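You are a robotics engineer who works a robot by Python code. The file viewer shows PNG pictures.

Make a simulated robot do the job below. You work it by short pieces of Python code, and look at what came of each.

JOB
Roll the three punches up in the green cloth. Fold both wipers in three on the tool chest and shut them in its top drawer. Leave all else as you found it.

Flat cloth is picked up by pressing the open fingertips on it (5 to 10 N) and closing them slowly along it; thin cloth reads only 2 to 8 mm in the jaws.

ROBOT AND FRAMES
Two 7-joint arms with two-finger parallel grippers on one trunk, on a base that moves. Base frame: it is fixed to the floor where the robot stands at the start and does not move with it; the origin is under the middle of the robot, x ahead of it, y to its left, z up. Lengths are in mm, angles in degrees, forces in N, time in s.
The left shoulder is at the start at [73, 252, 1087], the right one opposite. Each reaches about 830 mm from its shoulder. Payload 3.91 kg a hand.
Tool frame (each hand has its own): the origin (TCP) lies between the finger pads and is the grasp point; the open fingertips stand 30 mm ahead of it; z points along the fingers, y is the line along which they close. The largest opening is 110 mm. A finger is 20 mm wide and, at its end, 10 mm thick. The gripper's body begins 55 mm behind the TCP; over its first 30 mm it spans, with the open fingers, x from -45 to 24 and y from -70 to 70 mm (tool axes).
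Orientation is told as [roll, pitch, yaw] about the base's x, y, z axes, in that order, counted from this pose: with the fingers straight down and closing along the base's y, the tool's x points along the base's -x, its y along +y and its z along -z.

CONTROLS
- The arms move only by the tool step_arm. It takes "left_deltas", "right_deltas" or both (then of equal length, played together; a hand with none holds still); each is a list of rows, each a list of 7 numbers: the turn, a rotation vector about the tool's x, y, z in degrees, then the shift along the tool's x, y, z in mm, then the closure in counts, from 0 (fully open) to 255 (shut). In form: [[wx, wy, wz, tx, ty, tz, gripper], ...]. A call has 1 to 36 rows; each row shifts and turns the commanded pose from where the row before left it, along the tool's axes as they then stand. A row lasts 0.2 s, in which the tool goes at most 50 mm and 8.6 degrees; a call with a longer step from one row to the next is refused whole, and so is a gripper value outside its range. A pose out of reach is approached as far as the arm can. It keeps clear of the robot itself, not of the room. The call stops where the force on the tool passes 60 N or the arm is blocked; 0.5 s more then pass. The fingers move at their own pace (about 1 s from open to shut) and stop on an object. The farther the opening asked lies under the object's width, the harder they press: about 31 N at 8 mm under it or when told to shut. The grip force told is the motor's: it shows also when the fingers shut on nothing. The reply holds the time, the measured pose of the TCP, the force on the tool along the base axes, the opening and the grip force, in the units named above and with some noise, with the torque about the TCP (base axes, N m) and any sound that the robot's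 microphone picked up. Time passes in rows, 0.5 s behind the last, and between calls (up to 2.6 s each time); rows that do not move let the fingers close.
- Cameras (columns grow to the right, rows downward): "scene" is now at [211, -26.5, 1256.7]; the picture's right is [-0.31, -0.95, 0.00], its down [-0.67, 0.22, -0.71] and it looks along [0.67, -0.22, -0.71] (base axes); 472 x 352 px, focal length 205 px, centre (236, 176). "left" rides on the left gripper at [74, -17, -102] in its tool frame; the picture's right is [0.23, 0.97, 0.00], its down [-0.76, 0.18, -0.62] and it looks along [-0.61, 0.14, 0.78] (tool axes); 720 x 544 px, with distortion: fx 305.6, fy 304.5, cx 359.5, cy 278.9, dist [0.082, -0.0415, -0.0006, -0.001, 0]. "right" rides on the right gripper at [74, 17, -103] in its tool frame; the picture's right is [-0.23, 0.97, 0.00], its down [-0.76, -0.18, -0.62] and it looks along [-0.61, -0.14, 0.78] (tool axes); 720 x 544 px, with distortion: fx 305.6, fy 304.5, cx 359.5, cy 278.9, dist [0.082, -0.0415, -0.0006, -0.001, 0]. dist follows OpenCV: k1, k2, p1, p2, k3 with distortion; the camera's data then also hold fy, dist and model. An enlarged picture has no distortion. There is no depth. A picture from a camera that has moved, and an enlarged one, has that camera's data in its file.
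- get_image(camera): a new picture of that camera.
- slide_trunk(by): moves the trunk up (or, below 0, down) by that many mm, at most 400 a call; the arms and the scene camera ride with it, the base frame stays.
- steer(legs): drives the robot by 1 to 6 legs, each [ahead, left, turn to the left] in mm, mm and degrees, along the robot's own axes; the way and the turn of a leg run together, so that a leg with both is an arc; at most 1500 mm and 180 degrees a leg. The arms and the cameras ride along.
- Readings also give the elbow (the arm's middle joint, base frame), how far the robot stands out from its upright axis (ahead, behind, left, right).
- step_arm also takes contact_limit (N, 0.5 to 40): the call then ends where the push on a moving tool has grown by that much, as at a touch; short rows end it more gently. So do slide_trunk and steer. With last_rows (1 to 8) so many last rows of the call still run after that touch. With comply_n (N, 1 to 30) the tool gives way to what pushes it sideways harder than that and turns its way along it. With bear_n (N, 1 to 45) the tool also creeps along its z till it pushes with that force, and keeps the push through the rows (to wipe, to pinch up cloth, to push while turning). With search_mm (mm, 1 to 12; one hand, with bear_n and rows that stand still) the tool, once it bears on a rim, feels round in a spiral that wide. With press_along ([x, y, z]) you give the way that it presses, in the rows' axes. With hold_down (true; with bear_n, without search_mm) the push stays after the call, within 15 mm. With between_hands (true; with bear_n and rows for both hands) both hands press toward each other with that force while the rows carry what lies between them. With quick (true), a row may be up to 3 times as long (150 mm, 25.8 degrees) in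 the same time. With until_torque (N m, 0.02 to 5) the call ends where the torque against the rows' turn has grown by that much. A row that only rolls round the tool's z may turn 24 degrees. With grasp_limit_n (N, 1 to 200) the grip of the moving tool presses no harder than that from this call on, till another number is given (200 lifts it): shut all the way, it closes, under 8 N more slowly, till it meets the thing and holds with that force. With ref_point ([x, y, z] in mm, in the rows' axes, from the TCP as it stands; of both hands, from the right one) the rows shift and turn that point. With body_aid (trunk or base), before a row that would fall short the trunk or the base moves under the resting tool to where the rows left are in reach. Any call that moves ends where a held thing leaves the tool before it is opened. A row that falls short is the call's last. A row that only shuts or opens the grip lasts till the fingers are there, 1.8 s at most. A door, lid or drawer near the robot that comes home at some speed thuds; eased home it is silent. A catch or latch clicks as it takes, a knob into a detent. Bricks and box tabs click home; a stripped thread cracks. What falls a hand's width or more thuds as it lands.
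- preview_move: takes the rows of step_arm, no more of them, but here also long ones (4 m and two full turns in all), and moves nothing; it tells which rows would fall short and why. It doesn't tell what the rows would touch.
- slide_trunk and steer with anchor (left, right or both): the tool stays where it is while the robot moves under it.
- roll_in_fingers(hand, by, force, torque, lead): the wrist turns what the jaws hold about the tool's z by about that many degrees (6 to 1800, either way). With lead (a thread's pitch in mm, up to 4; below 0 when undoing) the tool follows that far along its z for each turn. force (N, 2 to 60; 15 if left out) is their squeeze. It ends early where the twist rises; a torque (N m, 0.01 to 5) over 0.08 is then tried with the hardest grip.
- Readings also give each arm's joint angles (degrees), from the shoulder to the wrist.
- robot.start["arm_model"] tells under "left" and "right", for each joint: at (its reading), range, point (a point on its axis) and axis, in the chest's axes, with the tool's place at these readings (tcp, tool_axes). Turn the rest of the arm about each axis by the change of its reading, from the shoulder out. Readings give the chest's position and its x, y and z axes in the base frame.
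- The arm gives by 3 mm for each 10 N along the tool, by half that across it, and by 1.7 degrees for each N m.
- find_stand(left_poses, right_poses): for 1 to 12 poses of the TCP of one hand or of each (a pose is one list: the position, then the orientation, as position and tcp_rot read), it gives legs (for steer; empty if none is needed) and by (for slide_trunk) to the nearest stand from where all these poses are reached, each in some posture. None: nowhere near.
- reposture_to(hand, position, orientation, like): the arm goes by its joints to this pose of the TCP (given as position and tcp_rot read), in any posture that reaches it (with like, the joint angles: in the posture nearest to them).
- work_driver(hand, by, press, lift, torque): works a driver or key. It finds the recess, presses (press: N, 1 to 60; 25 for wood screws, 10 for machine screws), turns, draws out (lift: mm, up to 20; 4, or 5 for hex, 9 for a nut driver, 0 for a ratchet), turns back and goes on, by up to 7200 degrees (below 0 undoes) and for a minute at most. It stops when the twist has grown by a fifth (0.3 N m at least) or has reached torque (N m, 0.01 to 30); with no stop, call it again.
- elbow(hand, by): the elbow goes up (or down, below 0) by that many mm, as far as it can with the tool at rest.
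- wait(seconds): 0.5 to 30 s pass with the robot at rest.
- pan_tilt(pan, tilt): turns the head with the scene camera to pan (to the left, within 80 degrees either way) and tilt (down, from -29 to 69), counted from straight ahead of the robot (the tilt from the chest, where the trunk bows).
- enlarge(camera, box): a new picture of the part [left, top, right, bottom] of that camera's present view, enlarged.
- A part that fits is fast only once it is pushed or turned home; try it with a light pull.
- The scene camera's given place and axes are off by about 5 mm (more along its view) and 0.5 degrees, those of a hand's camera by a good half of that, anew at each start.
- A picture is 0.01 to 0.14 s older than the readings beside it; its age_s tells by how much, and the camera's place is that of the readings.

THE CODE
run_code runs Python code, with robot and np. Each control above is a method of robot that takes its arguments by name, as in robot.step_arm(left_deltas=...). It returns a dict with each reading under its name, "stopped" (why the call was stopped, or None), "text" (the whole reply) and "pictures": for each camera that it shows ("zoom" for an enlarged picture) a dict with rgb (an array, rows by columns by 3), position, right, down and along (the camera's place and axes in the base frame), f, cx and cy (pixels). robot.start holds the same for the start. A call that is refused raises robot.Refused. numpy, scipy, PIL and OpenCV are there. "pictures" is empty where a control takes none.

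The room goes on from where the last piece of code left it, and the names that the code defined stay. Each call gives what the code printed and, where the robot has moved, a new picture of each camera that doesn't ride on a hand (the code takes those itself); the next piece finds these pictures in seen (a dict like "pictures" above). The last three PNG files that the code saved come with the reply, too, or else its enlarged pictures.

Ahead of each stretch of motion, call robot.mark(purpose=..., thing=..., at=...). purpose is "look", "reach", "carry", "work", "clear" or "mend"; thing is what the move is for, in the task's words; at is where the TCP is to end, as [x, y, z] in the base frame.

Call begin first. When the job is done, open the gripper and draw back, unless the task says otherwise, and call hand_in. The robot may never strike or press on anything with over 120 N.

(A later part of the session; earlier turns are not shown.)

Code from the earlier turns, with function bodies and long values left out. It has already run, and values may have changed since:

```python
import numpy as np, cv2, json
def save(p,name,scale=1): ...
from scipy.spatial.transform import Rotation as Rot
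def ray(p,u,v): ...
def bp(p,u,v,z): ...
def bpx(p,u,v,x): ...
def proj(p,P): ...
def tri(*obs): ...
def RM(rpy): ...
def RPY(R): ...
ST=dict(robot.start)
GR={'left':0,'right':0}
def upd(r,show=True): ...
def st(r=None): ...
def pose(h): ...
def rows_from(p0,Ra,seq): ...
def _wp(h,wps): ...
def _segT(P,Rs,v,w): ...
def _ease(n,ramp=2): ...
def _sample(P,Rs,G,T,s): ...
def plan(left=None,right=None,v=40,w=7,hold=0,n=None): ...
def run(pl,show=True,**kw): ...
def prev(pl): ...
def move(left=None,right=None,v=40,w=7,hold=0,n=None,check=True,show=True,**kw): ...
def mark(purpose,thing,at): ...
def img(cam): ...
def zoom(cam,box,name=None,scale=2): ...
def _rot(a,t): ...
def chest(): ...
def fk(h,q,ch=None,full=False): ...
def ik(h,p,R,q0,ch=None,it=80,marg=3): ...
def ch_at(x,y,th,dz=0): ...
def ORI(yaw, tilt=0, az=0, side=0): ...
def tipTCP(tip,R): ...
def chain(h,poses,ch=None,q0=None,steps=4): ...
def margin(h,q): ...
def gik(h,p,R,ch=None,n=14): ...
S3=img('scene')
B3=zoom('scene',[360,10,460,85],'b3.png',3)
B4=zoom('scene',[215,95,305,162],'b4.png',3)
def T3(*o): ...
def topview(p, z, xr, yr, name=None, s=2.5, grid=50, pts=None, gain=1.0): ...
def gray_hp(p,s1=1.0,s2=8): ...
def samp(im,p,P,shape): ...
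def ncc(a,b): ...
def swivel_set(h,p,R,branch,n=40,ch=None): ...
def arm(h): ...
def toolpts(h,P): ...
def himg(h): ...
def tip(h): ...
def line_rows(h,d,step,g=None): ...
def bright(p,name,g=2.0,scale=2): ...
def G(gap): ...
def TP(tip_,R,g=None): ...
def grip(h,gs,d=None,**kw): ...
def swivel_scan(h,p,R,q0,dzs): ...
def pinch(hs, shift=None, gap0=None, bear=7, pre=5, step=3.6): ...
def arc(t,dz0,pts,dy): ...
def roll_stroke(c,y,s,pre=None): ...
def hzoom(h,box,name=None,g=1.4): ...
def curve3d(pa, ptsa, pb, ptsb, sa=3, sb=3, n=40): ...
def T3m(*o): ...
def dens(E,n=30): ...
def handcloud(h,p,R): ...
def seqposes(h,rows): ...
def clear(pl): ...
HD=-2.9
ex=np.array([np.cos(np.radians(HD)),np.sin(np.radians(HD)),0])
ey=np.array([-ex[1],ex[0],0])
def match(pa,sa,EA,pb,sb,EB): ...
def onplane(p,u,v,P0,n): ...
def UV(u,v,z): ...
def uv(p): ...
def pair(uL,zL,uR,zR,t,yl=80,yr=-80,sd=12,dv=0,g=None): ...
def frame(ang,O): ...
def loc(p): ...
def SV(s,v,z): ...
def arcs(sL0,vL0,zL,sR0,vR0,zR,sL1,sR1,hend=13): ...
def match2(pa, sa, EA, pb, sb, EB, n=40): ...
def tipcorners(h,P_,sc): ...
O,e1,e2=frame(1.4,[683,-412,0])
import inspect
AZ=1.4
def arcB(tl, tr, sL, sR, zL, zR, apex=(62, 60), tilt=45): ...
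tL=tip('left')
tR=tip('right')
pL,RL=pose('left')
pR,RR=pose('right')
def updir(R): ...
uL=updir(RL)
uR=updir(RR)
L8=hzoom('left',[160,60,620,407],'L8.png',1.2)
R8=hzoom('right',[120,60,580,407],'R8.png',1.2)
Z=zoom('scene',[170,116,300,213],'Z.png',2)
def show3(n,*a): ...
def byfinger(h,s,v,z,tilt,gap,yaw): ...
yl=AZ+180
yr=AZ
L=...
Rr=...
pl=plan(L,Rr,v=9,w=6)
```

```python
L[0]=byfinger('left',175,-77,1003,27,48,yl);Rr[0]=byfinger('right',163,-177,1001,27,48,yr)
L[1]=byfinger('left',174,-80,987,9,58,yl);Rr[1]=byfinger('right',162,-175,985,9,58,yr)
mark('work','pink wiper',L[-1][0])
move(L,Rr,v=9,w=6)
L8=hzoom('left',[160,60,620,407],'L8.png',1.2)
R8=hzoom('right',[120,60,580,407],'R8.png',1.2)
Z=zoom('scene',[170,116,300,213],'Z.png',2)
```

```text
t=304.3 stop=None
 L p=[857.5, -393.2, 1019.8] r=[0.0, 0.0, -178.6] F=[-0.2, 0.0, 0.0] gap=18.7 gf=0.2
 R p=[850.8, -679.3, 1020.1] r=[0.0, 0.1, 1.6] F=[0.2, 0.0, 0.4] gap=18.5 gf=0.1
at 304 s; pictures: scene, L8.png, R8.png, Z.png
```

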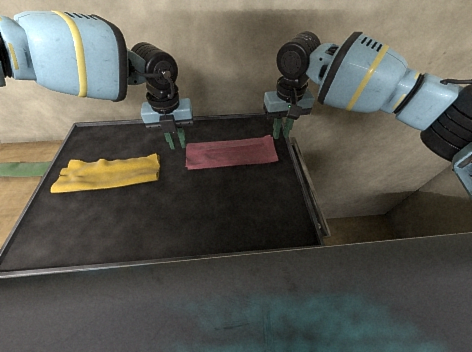

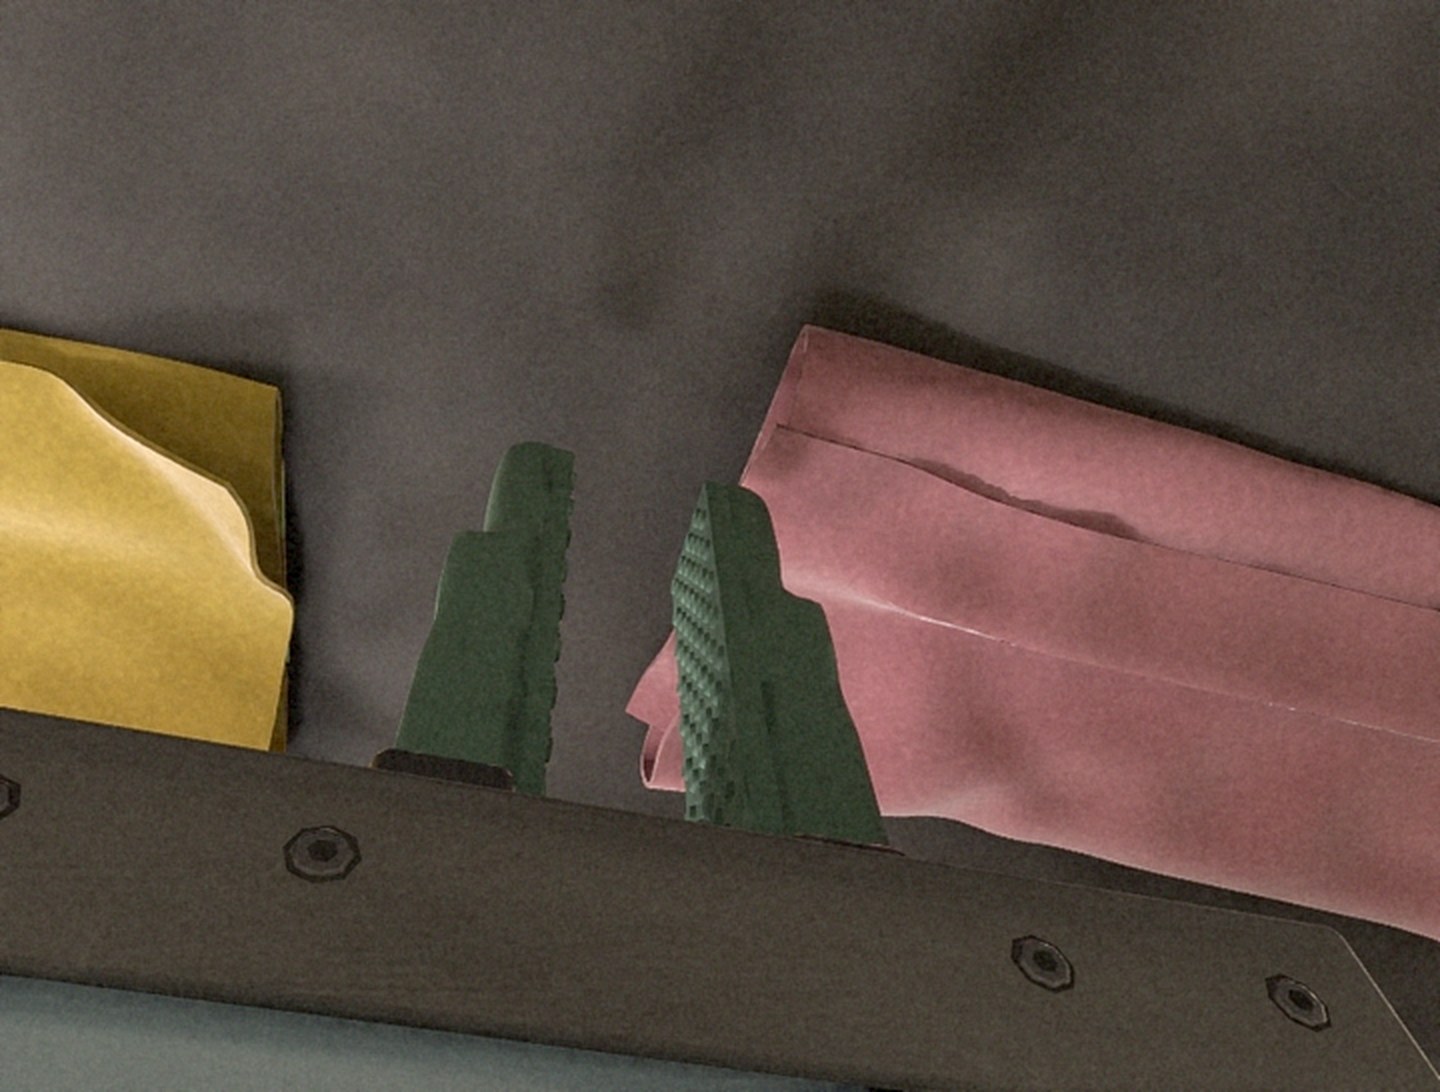

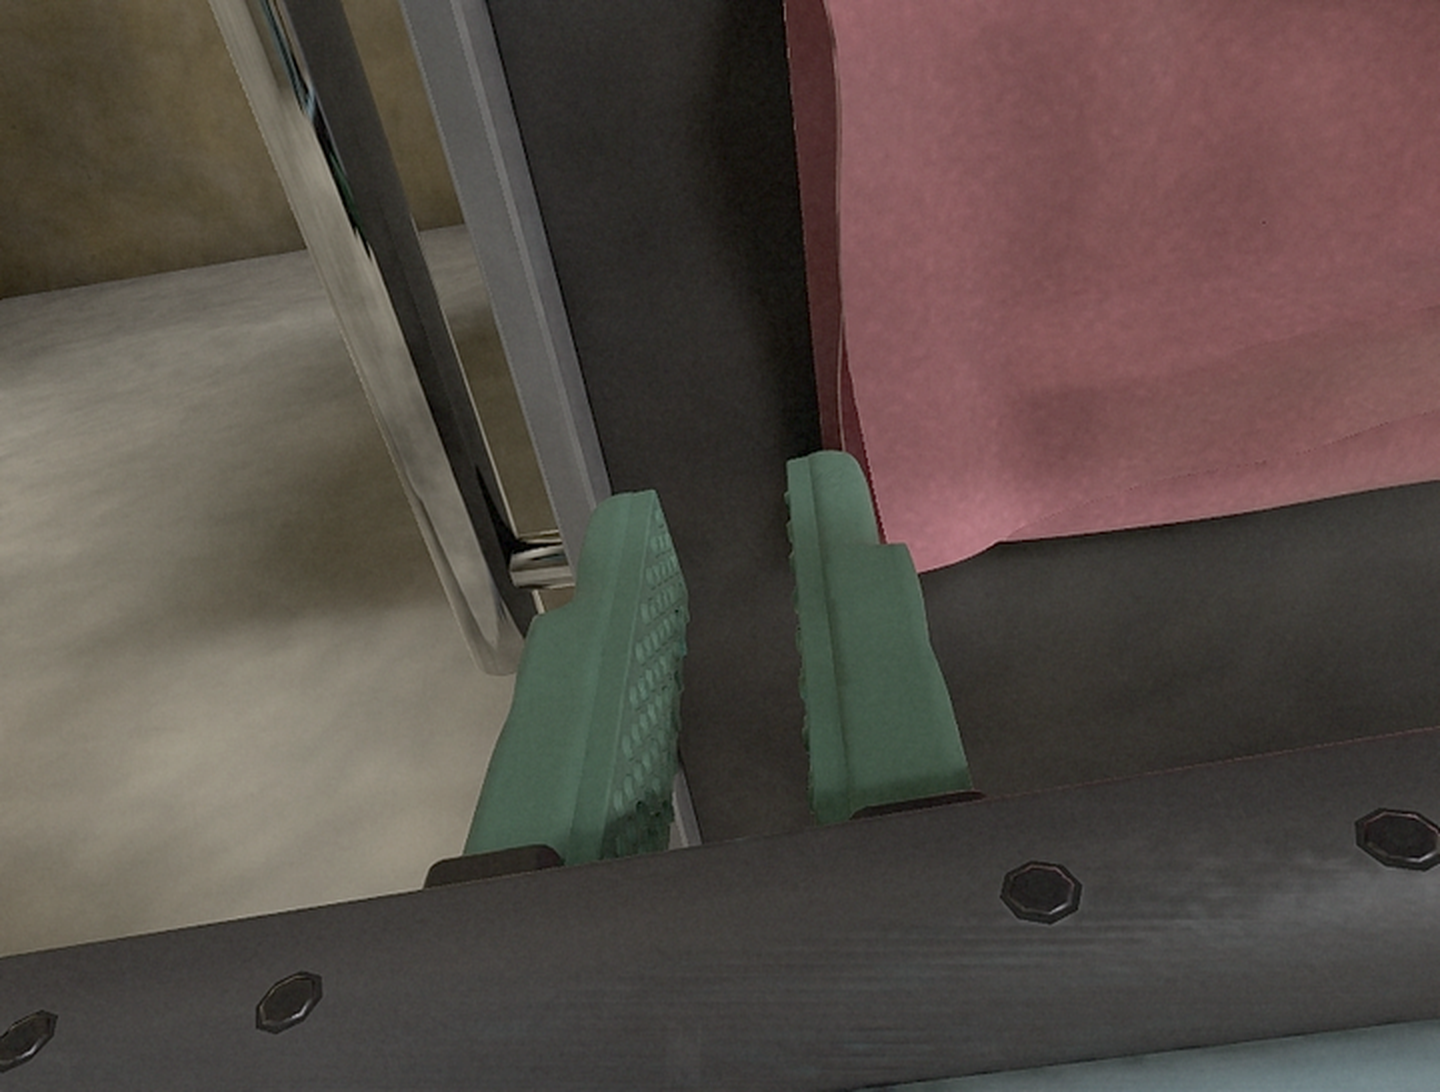

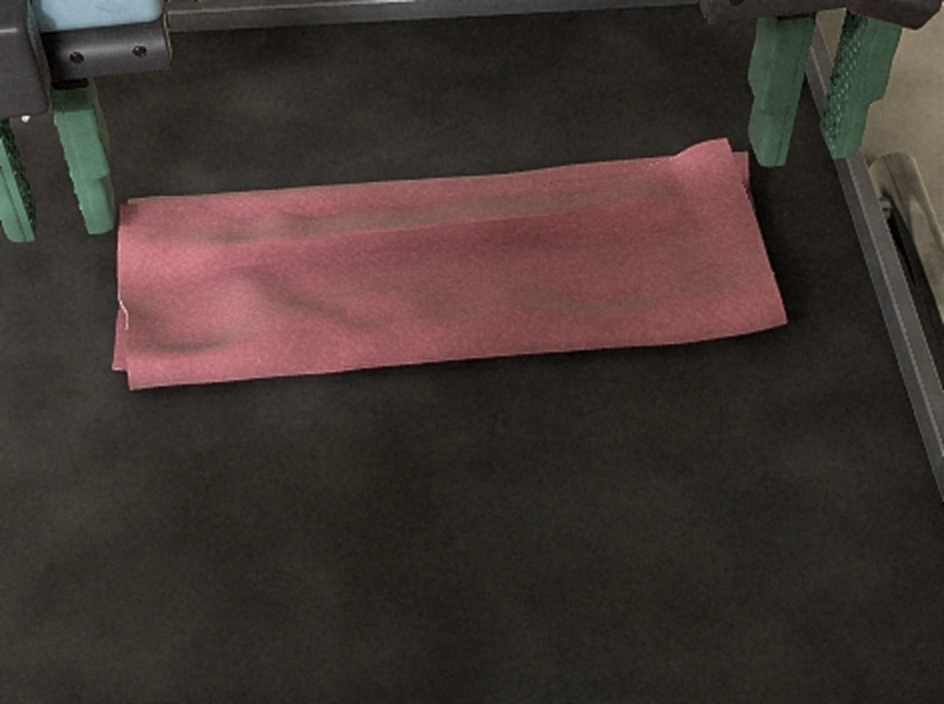

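```python
for n,(u,v),z in [('nearL',(130,389),970),('nearR',(787,323),972),('farL',(122,204),972),('farR',(748,153),975),('nearM',(450,360),970),('farM',(450,176),974)]:
    p=bp(Z,u/2,v/2,z); print(n,p.round(1),loc(p).round(1))
Y=zoom('scene',[45,125,175,222],'Y.png',2)
L9=hzoom('left',[0,60,330,309],'L9.png',1.2)
import os
print([ (k) for k in ['S','S3','B4','B3','B2','B1','S1','S2'] if k in globals()], sorted(os.listdir('.')))
St=robot.start['pictures']['scene']; print(St['position'])
save(St,'St.png',3)
```

```text
nearL [ 783.5 -411.3  970. ] [100.5  -1.7 970. ]
nearR [ 781.1 -663.3  972. ] [  91.9 -253.6  972. ]
farL [ 879.7 -407.8  972. ] [196.8  -0.6 972. ]
farR [ 872.3 -669.5  975. ] [ 182.9 -262.1  975. ]
nearM [ 781.6 -532.1  970. ] [  95.6 -122.5  970. ]
farM [ 876.2 -543.6  974. ] [ 189.9 -136.3  974. ]
['S', 'S3', 'B4', 'B3', 'B2', 'B1', 'S2'] ['.link', '.mark', '.new', '.shown', 'B4.png', 'L.png', 'L7.png', 'L8.png', 'L9.png', 'P3.png', 'P4.png', 'P5.png', 'P6.png', 'PR.png', 'R.png', 'R5.png', 'R6.png', 'R7.png', 'R8.png', 'R9.png', 'S.png', 'S0.png', 'S3.png', 'Sz.png', 'T.png', 'T2.png', 'Y.png', 'Y5.png', 'Y6.png', 'Y7.png', 'Y8.png', 'Y9.png', 'Ya.png', 'Yb.png', 'Z.png', 'b1.png', 'b2.png', 'b3.png', 'b4.png', 'b5.png', 'c1.png', 'c2.png', 'l.png', 'l0.png', 'now.json', 'p2.png', 'p3.png', 'pics', 'pr.png', 'printed.txt', 'r.png', 's.png', 't.png', 'tl.png', 'tr.png', 'y2.png', 'y3.png', 'y4.png', 'ya.png', 'yr.png', 'z.png', 'z1.png', 'z2.png', 'z3.png', 'zh.png']
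[ 211.   -26.5 1256.7]
at 304 s; pictures: Y.png, L9.png, St.png
```

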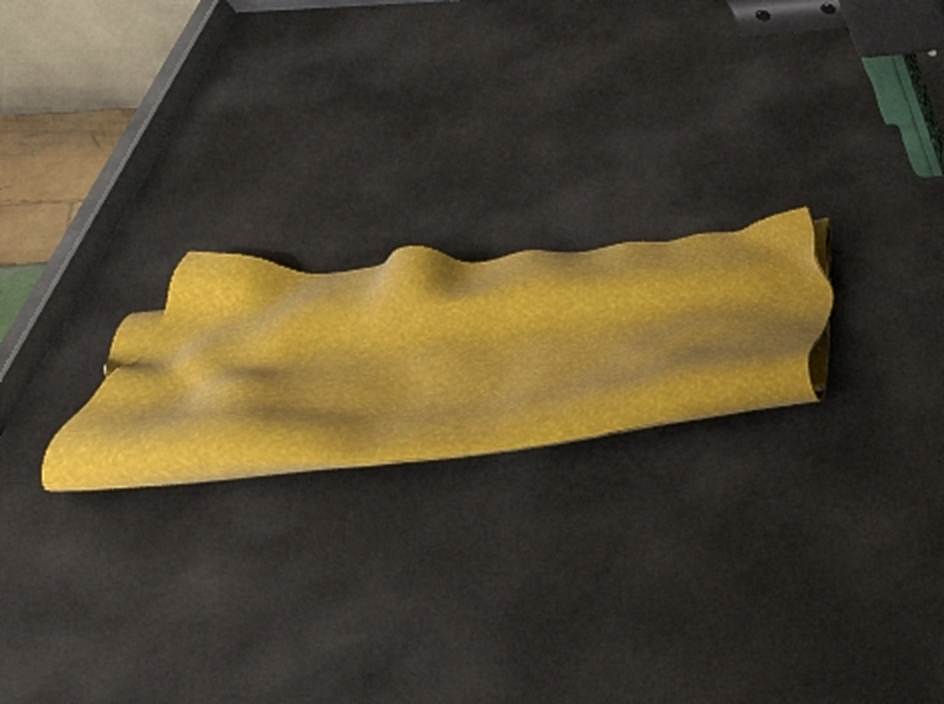

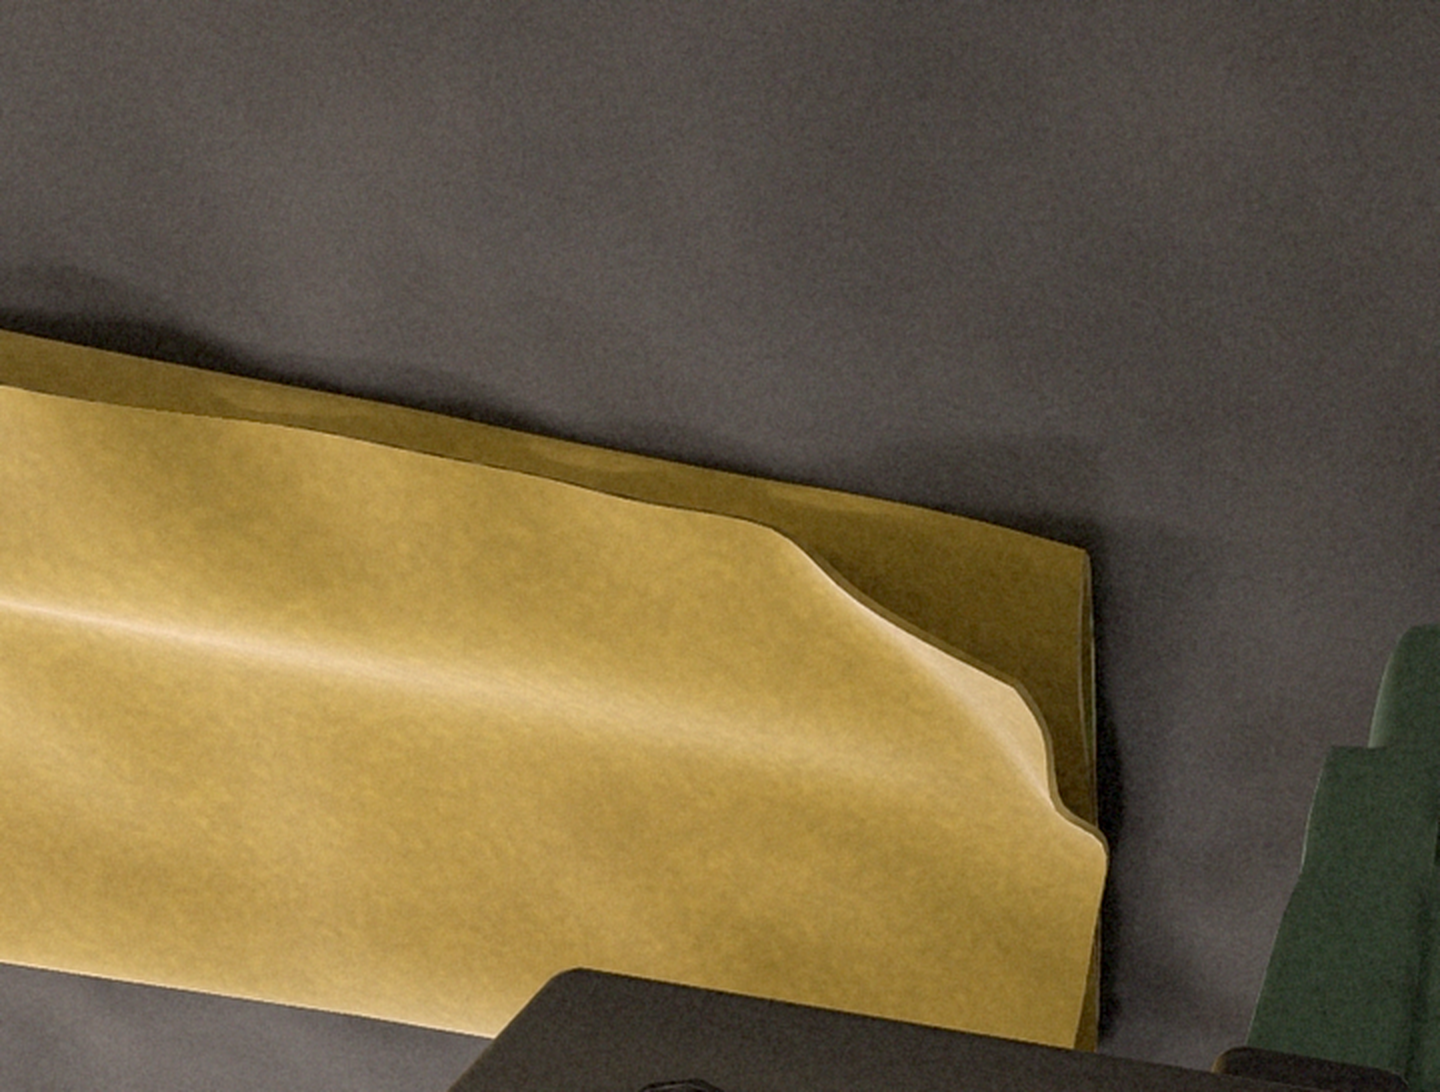

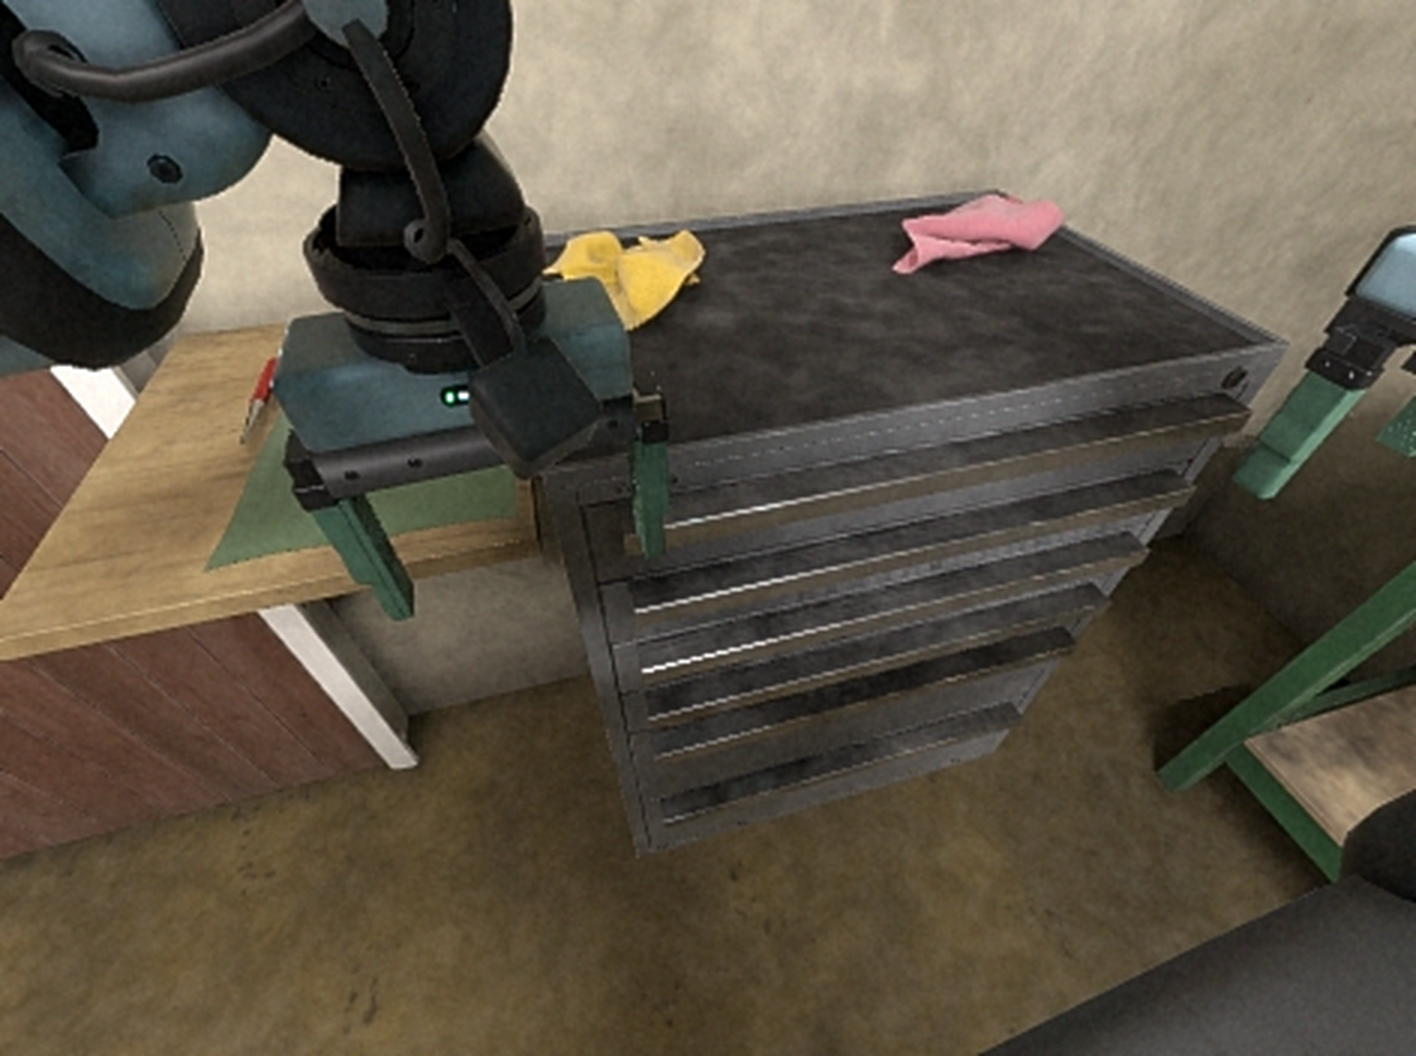

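```python
for k in ['S2','S3','B1','B2','B3','B4']:
    p=globals()[k]; print(k,p['rgb'].shape,np.round(p['position']),np.round(p['along'],2),round(p['f']))
save(S3,'S3.png',3); bright(B4,'B4.png',1.6); bright(B3,'B3.png',1.6)
print({k:v for k,v in ST.items() if k not in('pictures','text') and not isinstance(v,dict)})
```

```text
S2 (352, 472, 3) [ 222.   16. 1275.] [ 0.8  0.1 -0.5] 205
S3 (352, 472, 3) [ 207.   -7. 1244.] [ 0.6 -0.1 -0.8] 205
B1 (352, 472, 3) [ 207.   -7. 1244.] [ 0.6 -0.1 -0.8] 534
B2 (352, 472, 3) [ 207.   -7. 1244.] [ 0.6 -0.1 -0.8] 1074
B3 (352, 472, 3) [ 207.   -7. 1244.] [ 0.6 -0.1 -0.8] 962
B4 (352, 472, 3) [ 207.   -7. 1244.] [ 0.6 -0.1 -0.8] 1074
{'stopped': None, 'time_s': 304.3, 'left_position': [857.5, -393.2, 1019.8], 'left_tcp_rot': [0.0, 0.0, -178.6], 'left_ft_force': [-0.2, 0.0, 0.0], 'left_torque': [-0.01, -0.02, -0.01], 'left_finger_gap': 18.7, 'left_grasp_force': 0.2, 'left_joint angles': [120.4, 15.4, -126.6, 77.3, -63.5, 65.1, 54.2], 'left_elbow': [664.0, -183.0, 1326.9], 'right_position': [850.8, -679.3, 1020.1], 'right_tcp_rot': [0.0, 0.1, 1.6], 'right_ft_force': [0.2, 0.0, 0.4], 'right_torque': [-0.01, 0.01, -0.01], 'right_finger_gap': 18.5, 'right_grasp_force': 0.1, 'right_joint angles': [93.3, 28.4, -81.1, 78.8, 81.5, -93.1, 45.4], 'right_elbow': [619.9, -882.8, 1198.1], 'trunk travel left (down, up)': [-493.0, 21.0], 'robot x, y, heading': [313.6, -483.3, -2.5], 'stands out': [640.0, 280.0, 400.0, 460.0], 'chest position': [314.1, -484.4, 1245.5], 'chest axes': [[0.9766, -0.0446, -0.2104], [0.0457, 0.999, 0.0], [0.2102, -0.0096, 0.9776]], 'head pan, tilt': [-4.9, 53.9], "left joints allow a turn about the tool's z of": [230.0, -120.0], "right joints allow a turn about the tool's z of": [130.0, -210.0], 'stopped in row 9 (right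 hand)': "the force on the tool changed by as much as was asked; the commanded pose now lies on the row's line, as far along as the tool got", 'stopped in row 8 (right hand)': "the force on the tool changed by as much as was asked; the commanded pose now lies on the row's line, as far along as the tool got", 'left_mean force': [-0.63, 1.86, 7.53], 'right_mean force': [0.0, -1.78, 7.86], 'stopped in row 6 (left hand)': "the force on the tool changed by as much as was asked; the commanded pose now lies on the row's line, as far along as the tool got", 'left hand out of reach, approached as far as the arm can': 'row 17 (row 17: joint 7 at its end (1 is at the shoulder); short by 9.0 mm and 4.0 degrees)', 'stopped in row 10 (left hand)': "the force on the tool changed by as much as was asked; the commanded pose now lies on the row's line, as far along as the tool got", 'stopped in row 11 (right hand)': "the force on the tool changed by as much as was asked; the commanded pose now lies on the row's line, as far along as the tool got", 'stopped in row 10 (right hand)': "the force on the tool changed by as much as was asked; the commanded pose now lies on the row's line, as far along as the tool got", 'stopped in row 5 (left hand)': 'the held thing left the tool; the commanded pose is now the measured one'}
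at 304 s; pictures: S3.png, B4.png, B3.png
```

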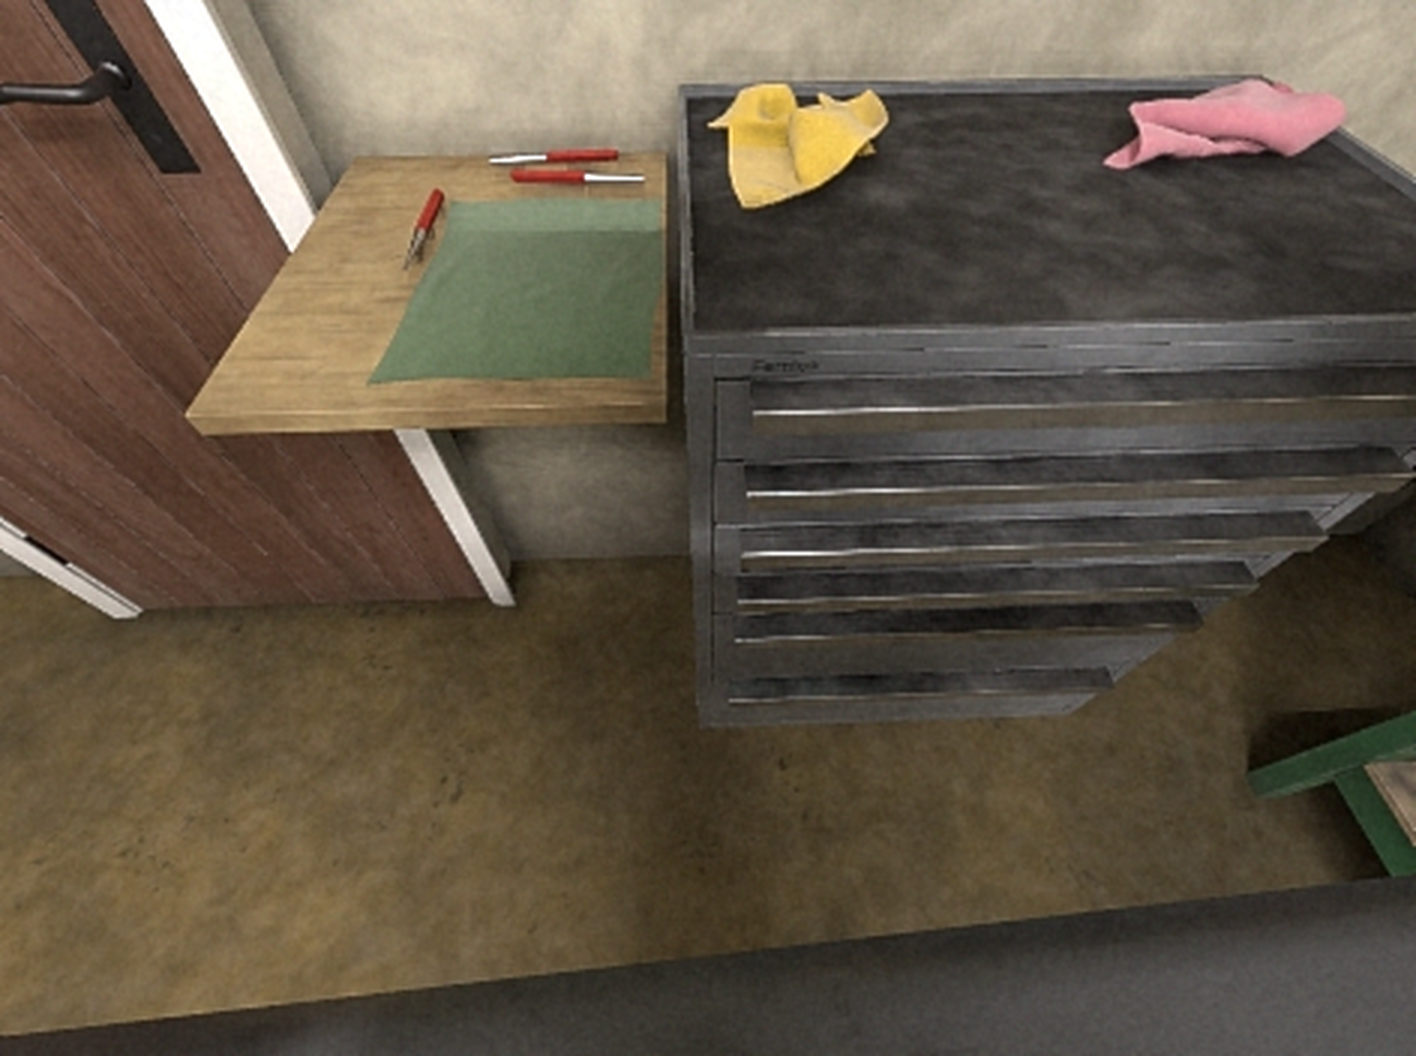

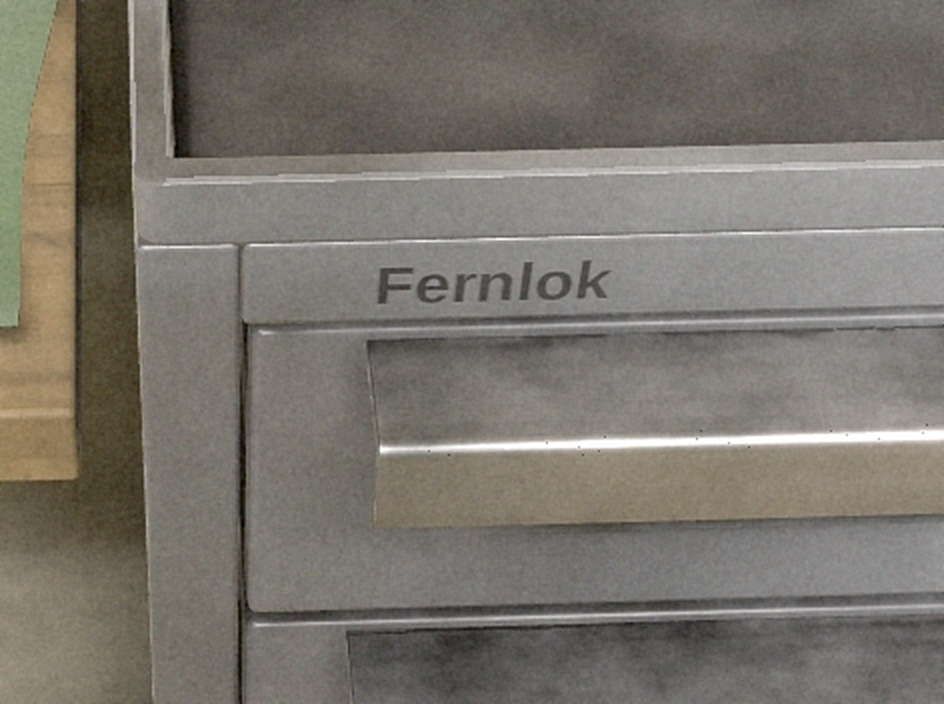

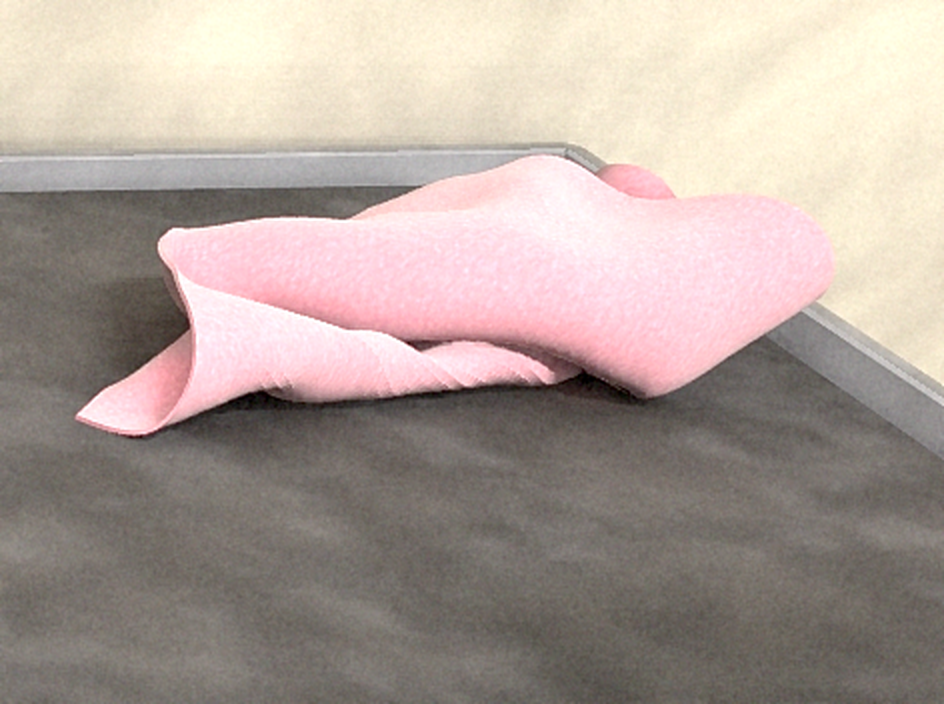

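```python
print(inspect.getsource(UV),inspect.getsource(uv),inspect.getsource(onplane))
print(uv(np.array([568,-24,975.])),uv(np.array([536,-701,975.])),uv(np.array([1021,-46,975.])))
FLp=bp(B4,135/2,182/2,975);print('FL',uv(FLp))
u0=uv(FLp)[0]
P0=UV(u0,0,0)
for n,(a,b) in [('band',(240,245)),('opening top',(245,321)),('drawer top',(250,333)),('drawer bottom',(250,611)),('next top',(250,626)),('handle root',(368,341)),('handle2 root',(347,632))]:
    print(n,np.round(uv(onplane(B4,a/2,b/2,P0,ex)),1))
root=onplane(B4,368/2,341/2,P0,ex)
fr=bp(B4,379/2,450/2,root[2]);print('front top',uv(fr))
lo=onplane(B4,375/2,527/2,fr,ex);print('lip bottom',uv(lo))
# side plane approach
for n,(a,b) in [('ft',(379,450)),('lb',(375,527))]:
    print(n,uv(onplane(B4,a/2,b/2,root,ey)))
# start picture: right end
for n,(a,b) in [('root R',(1228,394)),('key',(1235,378))]:
    print(n,uv(onplane(St,a/3,b/3,P0,ex)))
print('front R',uv(bp(St,1251/3,412/3,root[2])))
print('robot',uv(np.array([313.6,-483.3,0])))
for n,p in [('pinkNL',[783.5,-411.3,0]),('pinkNR',[781,-663,0]),('pinkFL',[880,-408,0]),('pinkFR',[872,-669,0]),('yNL',[757,-72,0]),('yNR',[757,-336,0])]: print(n,uv(np.array(p,float)))
```

```text
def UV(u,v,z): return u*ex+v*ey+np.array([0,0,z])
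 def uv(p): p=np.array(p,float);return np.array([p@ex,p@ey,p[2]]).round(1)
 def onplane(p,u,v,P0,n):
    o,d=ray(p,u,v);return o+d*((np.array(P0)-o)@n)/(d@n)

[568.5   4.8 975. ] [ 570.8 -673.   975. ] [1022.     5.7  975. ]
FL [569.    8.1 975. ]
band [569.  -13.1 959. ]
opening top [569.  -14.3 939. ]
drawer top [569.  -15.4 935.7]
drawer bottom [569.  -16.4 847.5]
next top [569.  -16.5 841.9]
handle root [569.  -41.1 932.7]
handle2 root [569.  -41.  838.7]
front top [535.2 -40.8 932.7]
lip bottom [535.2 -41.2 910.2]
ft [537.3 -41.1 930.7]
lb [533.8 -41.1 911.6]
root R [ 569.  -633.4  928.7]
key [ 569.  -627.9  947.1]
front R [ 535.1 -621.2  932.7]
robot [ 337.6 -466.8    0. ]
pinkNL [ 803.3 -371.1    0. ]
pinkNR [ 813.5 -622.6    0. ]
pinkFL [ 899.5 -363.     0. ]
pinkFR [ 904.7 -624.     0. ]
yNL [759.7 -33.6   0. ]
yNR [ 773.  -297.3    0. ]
at 304 s; pictures: none, as the robot has not moved
```

```python
def prevw(h,wps,n=None):
    p,R=pose(h);seq=[(w[0],w[1],w[2] if w[2] is not None else GR[h]) for w in wps]
    rows=rows_from(p,R,seq)
    return robot.preview_move(**{h+'_deltas':rows})['text']
bu,bv=337.6,-466.8
for z in (1150,1000,900,800):
    Rl=ORI(HD,80,HD+90)  # fingers toward +v
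    Rl=ORI(HD+90,60,HD+100)
    W=[TP(UV(bu+380,bv-100,max(z,1000)),ORI(HD+40,30,HD+90),255),TP(UV(bu+320,bv,z),Rl,255)]+[TP(UV(bu+d,bv,z),Rl,255) for d in range(300,-1,-20)]
    print(z,prevw('right',W)[:900]);print()
```

```text
1150 right hand would fall short: row 7, 8, 9, 10, 11, 12, 13, 14, 15, 16, 17, 18 (row 7: joint 4 at its end (1 is at the shoulder); short by 16.0 mm and 0.0 degrees; the last pose is in reach with the trunk moved by -300.0 mm; with body_aid the robot looks for a place from which the rows are in reach)

1000 right hand would fall short: row 9, 10, 11, 12, 13, 14, 15, 16, 17, 18 (row 9: joint 4 at its end (1 is at the shoulder); short by 19.0 mm and 0.0 degrees; the last pose is in reach with the trunk moved by -400.0 mm; with body_aid the robot looks for a place from which the rows are in reach)

900 right hand would fall short: row 14, 15, 16, 17, 18 (row 14: the arm would meet the robot's body; short by 19.0 mm and 0.0 degrees; the last pose is in reach with the trunk moved by -450.0 mm; with body_aid the robot looks for a place from which the rows are in reach)

800 right hand would fall short: row 16, 17, 18 (row 16: the arm would meet the robot's body; short by 11.0 mm and 0.0 degrees; no clear posture reaches the last pose from here; it does with the base 0.0 mm ahead and 100.0 to the left; with body_aid the robot looks for a place from which the rows are in reach)
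at 304 s; pictures: scene
```

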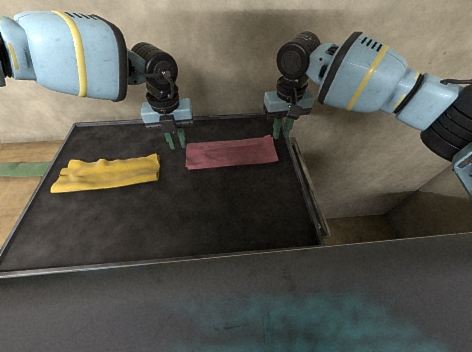

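```python
def qpath(h,wps,ch=None,q0=None,sub=6):
    q=np.array(q0 if q0 is not None else ST[h+'_joint angles'],float);p,R=fk(h,q,ch);out=[]
    for w in wps:
        for i in range(1,sub+1):
            f=i/sub;pp=p+(w[0]-p)*f;RR=R@Rot.from_rotvec(Rot.from_matrix(R.T@w[1]).as_rotvec()*f).as_matrix()
            q,e=ik(h,pp,RR,q,ch,it=30)
        p,R=w[0],w[1];pts=fk(h,q,ch,True)[2]
        print('  ',np.round(q).astype(int).tolist(),round(e,1),'elb',uv(pts[3]).round(),'wr',uv(pts[5]).round())
    return q
du=102
for v,az,tilt,yaw in [(-215,0,72,90),(-250,-20,72,90),(-215,0,72,180-0)]:
    if yaw==180: continue
    Rh=ORI(HD+az+yaw,tilt,HD+az)
    W=[TP(UV(760,-330,1060),ORI(HD+140,15,HD),G(30)),TP(UV(600+du-100,v,1040),ORI(HD+az+100,50,HD+az),G(50)),TP(UV(500+du,v,940),Rh,G(50)),TP(UV(558+du,v,915),Rh,G(50))]+[TP(UV(558+du-d,v,915),Rh,255) for d in (60,120,180,220)]
    print(v,az,tilt,prevw('left',W)[:600]);qpath('left',W)
```

```text
-215 0 72 left hand would fall short: row 2, 3, 4, 5, 6, 7, 8 (row 2: joint 4 at its end (1 is at the shoulder); short by 133.0 mm and 33.0 degrees; the last pose is in reach with the trunk moved by -400.0 mm; with body_aid the robot looks for a place from which the rows are in reach)
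   [119, 38, -104, 121, -95, 79, 44] 0.0 elb [ 627.  -34. 1317.] wr [ 703. -330. 1272.]
   [114, 56, -105, 141, -112, 86, 9] 154.7 elb [ 562.   45. 1276.] wr [ 625. -254. 1230.]
   [98, 20, -144, 141, -161, 112, 58] 124.8 elb [ 673. -118. 1195.] wr [ 498. -313. 1032.]
   [101, 21, -144, 141, -161, 112, 57] 97.1 elb [ 673. -112. 1212.] wr [ 511. -310. 1039.]
   [96, 20, -144, 141, -161, 112, 58] 121.2 elb [ 670. -117. 1183.] wr [ 490. -313. 1026.]
   [90, 19, -144, 141, -161, 112, 59] 152.2 elb [ 664. -122. 1150.] wr [ 466. -315. 1014.]
   [83, 18, -144, 141, -161, 112, 60] 184.0 elb [ 652. -127. 1113.] wr [ 436. -318. 1003.]
   [78, 18, -144, 141, -161, 112, 61] 204.3 elb [ 640. -130. 1087.] wr [ 414. -319.  997.]
-250 -20 72 left hand would fall short: row 2, 3, 4, 5, 6, 7, 8 (row 2: joint 4 at its end (1 is at the shoulder); short by 126.0 mm and 43.0 degrees; the last pose is in reach with the trunk moved by -400.0 mm; with body_aid the robot looks for a place from which the rows are in reach)
   [119, 38, -104, 121, -95, 79, 44] 0.0 elb [ 627.  -34. 1317.] wr [ 703. -330. 1272.]
   [76, 98, -92, 141, -95, 17, -78] 130.9 elb [ 340.  118. 1247.] wr [ 558.  -69. 1133.]
   [105, 113, -144, 141, -161, -6, -57] 104.5 elb [ 243.   97. 1212.] wr [ 454.  -55. 1046.]
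   [43, 72, -99, 139, -58, -59, -164] 0.1 elb [ 419.   92. 1126.] wr [ 463. -178.  983.]
   [27, 73, -95, 141, -71, -63, -163] 4.6 elb [ 383.   95. 1121.] wr [ 403. -177.  977.]
   [3, 74, -84, 141, -85, -65, -162] 7.3 elb [ 340.   95. 1120.] wr [ 342. -177.  973.]
   [-14, 73, -78, 141, -96, -68, -162] 0.2 elb [ 305.   94. 1127.] wr [ 283. -178.  983.]
   [-22, 72, -78, 138, -103, -71, -161] 0.1 elb [ 285.   90. 1128.] wr [ 243. -178.  983.]
at 304 s; pictures: scene
```

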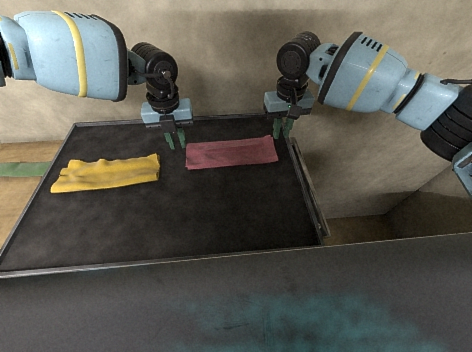

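```python
def tryit(du,v,az,tilt,yaw,det=False):
    Rh=ORI(HD+az+yaw,tilt,HD+az)
    y1=181+(yaw+az-181)*0.35;y2=181+(yaw+az-181)*0.75
    d=Rh[:,2].copy();d[2]=0;d/=np.linalg.norm(d)
    W=[TP(UV(800,-350+(v+350)*0.4,1040),ORI(HD+y1,15,HD+az),G(30)),TP(UV(545+du,v+10,1010),ORI(HD+y2,48,HD+az),G(50)),TP(UV(505+du,v+15,940),Rh,G(50)),TP(UV(556+du,v,915),Rh,G(50))]+[TP(UV(556+du-x,v,915),Rh,255) for x in (60,120,190)]
    pl=plan(W,None,v=49,w=8.4)
    t=prev(pl);print(du,v,az,tilt,yaw,len(pl['left_deltas']),t[:260])
    if det: qpath('left',W)
for du in (102,140):
  for v,az in [(-110,-25),(-160,-30),(-110,0),(-420,25),(-330,-35)]:
    for yaw in (90,270):
        tryit(du,v,az,72,yaw)
```

```text
102 -110 -25 72 90 25 left hand would fall short: row 12, 13, 14, 15, 16, 17, 18, 19, 21, 22, 23, 24, 25 (row 12: joint 4 at its end (1 is at the shoulder); short by 30.0 mm and 7.0 degrees; another posture of the arm reaches the last pose; with body_aid the robot looks for a place
102 -110 -25 72 270 23 left hand would fall short: row 10, 11, 17 (row 10: joint 4 at its end (1 is at the shoulder); short by 11.0 mm and 2.0 degrees; another posture of the arm reaches the last pose; with body_aid the robot looks for a place from which the rows are in reach)
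102 -160 -30 72 90 30 left hand would fall short: row 14, 15, 16, 17, 18, 19, 20, 21, 22, 23, 26, 27, 28, 29, 30 (row 14: joint 4 at its end (1 is at the shoulder); short by 28.0 mm and 6.0 degrees; another posture of the arm reaches the last pose; with body_aid the robot looks for
102 -160 -30 72 270 22 left hand would fall short: row 9, 10, 11, 12, 13, 18, 19, 20, 21, 22 (row 9: joint 4 at its end (1 is at the shoulder); short by 30.0 mm and 6.0 degrees; another posture of the arm reaches the last pose; with body_aid the robot looks for a place from which th
102 -110 0 72 90 26 left hand would fall short: row 11, 12, 13, 14, 15, 16, 17, 18, 19, 22, 23, 24, 25, 26 (row 11: joint 4 at its end (1 is at the shoulder); short by 32.0 mm and 6.0 degrees; another posture of the arm reaches the last pose; with body_aid the robot looks for a p
102 -110 0 72 270 25 left hand would fall short: row 10, 11, 12, 13, 14, 15, 16, 17, 18, 21, 22, 23, 24, 25 (row 10: joint 4 at its end (1 is at the shoulder); short by 26.0 mm and 5.0 degrees; another posture of the arm reaches the last pose; with body_aid the robot looks for a p
102 -420 25 72 90 20 left hand would fall short: row 11, 12, 13, 14, 16, 17, 18, 19, 20 (row 11: the arm would meet the robot's body; short by 12.0 mm and 4.0 degrees; no clear posture reaches the last pose from here; it does with the base -300.0 mm ahead and 0.0 to the left; with
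102 -420 25 72 270 24 left hand would fall short: row 11, 12, 13, 14, 15, 16, 17, 18, 20, 21, 22, 23, 24 (row 11: joint 6, 7 at its end (1 is at the shoulder); short by 26.0 mm and 8.0 degrees; no clear posture reaches the last pose from here; it does with the base -200.0 mm ahead 
102 -330 -35 72 90 26 left hand would fall short: row 12, 13, 14, 15, 16, 17, 18, 19, 20, 23, 24, 25, 26 (row 12: joint 4 at its end (1 is at the shoulder); short by 18.0 mm and 5.0 degrees; no clear posture reaches the last pose from here; it does with the base -71.0 mm ahead and 
102 -330 -35 72 270 22 left hand would fall short: row 8, 9, 10, 11, 12, 13, 14, 18, 19, 20, 21, 22 (row 8: joint 4 at its end (1 is at the shoulder); short by 11.0 mm and 2.0 degrees; no clear posture reaches the last pose from here; it does with the base -100.0 mm ahead and 0.0 to
140 -110 -25 72 90 25 every row is in reach
140 -110 -25 72 270 23 every row is in reach
140 -160 -30 72 90 30 left hand would fall short: row 16, 17, 18, 19, 20, 21, 22, 26, 27, 28, 29, 30 (row 16: joint 4 at its end (1 is at the shoulder); short by 17.0 mm and 6.0 degrees; another posture of the arm reaches the last pose; with body_aid the robot looks for a place fro
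140 -160 -30 72 270 22 left hand would fall short: row 11, 15, 16 (row 11: joint 4 at its end (1 is at the shoulder); short by 17.0 mm and 6.0 degrees; another posture of the arm reaches the last pose; with body_aid the robot looks for a place from which the rows are in reach)
140 -110 0 72 90 26 left hand would fall short: row 12, 13, 14, 15, 16, 17, 18, 19, 22, 23, 24, 25, 26 (row 12: joint 4 at its end (1 is at the shoulder); short by 30.0 mm and 7.0 degrees; another posture of the arm reaches the last pose; with body_aid the robot looks for a place
140 -110 0 72 270 25 left hand would fall short: row 11, 12, 13, 14, 15, 16, 17, 21, 22, 23, 24, 25 (row 11: joint 4 at its end (1 is at the shoulder); short by 25.0 mm and 6.0 degrees; another posture of the arm reaches the last pose; with body_aid the robot looks for a place fro
140 -420 25 72 90 20 left hand would fall short: row 13, 14, 16, 17, 18, 19, 20 (row 13: the arm would meet the robot's body; short by 28.0 mm and 8.0 degrees; no clear posture reaches the last pose from here; it does with the base -200.0 mm ahead and 0.0 to the left; with body_ai
140 -420 25 72 270 24 left hand would fall short: row 11, 12, 13, 14, 15, 16, 17, 18, 20, 21, 22, 23, 24 (row 11: joint 6, 7 at its end (1 is at the shoulder); short by 12.0 mm and 4.0 degrees; no clear posture reaches the last pose from here; it does with the base -200.0 mm ahead 
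140 -330 -35 72 90 26 left hand would fall short: row 13, 14, 15, 16, 17, 18, 19, 20, 22, 23, 24, 25, 26 (row 13: joint 4 at its end (1 is at the shoulder); short by 16.0 mm and 7.0 degrees; no clear posture reaches the last pose from here; it does with the base -100.0 mm ahead and
140 -330 -35 72 270 22 left hand would fall short: row 9, 10, 11, 12, 13, 14, 18, 19, 20, 21, 22 (row 9: joint 4 at its end (1 is at the shoulder); short by 14.0 mm and 4.0 degrees; no clear posture reaches the last pose from here; it does with the base -100.0 mm ahead and 0.0 to th
at 304 s; pictures: scene
```

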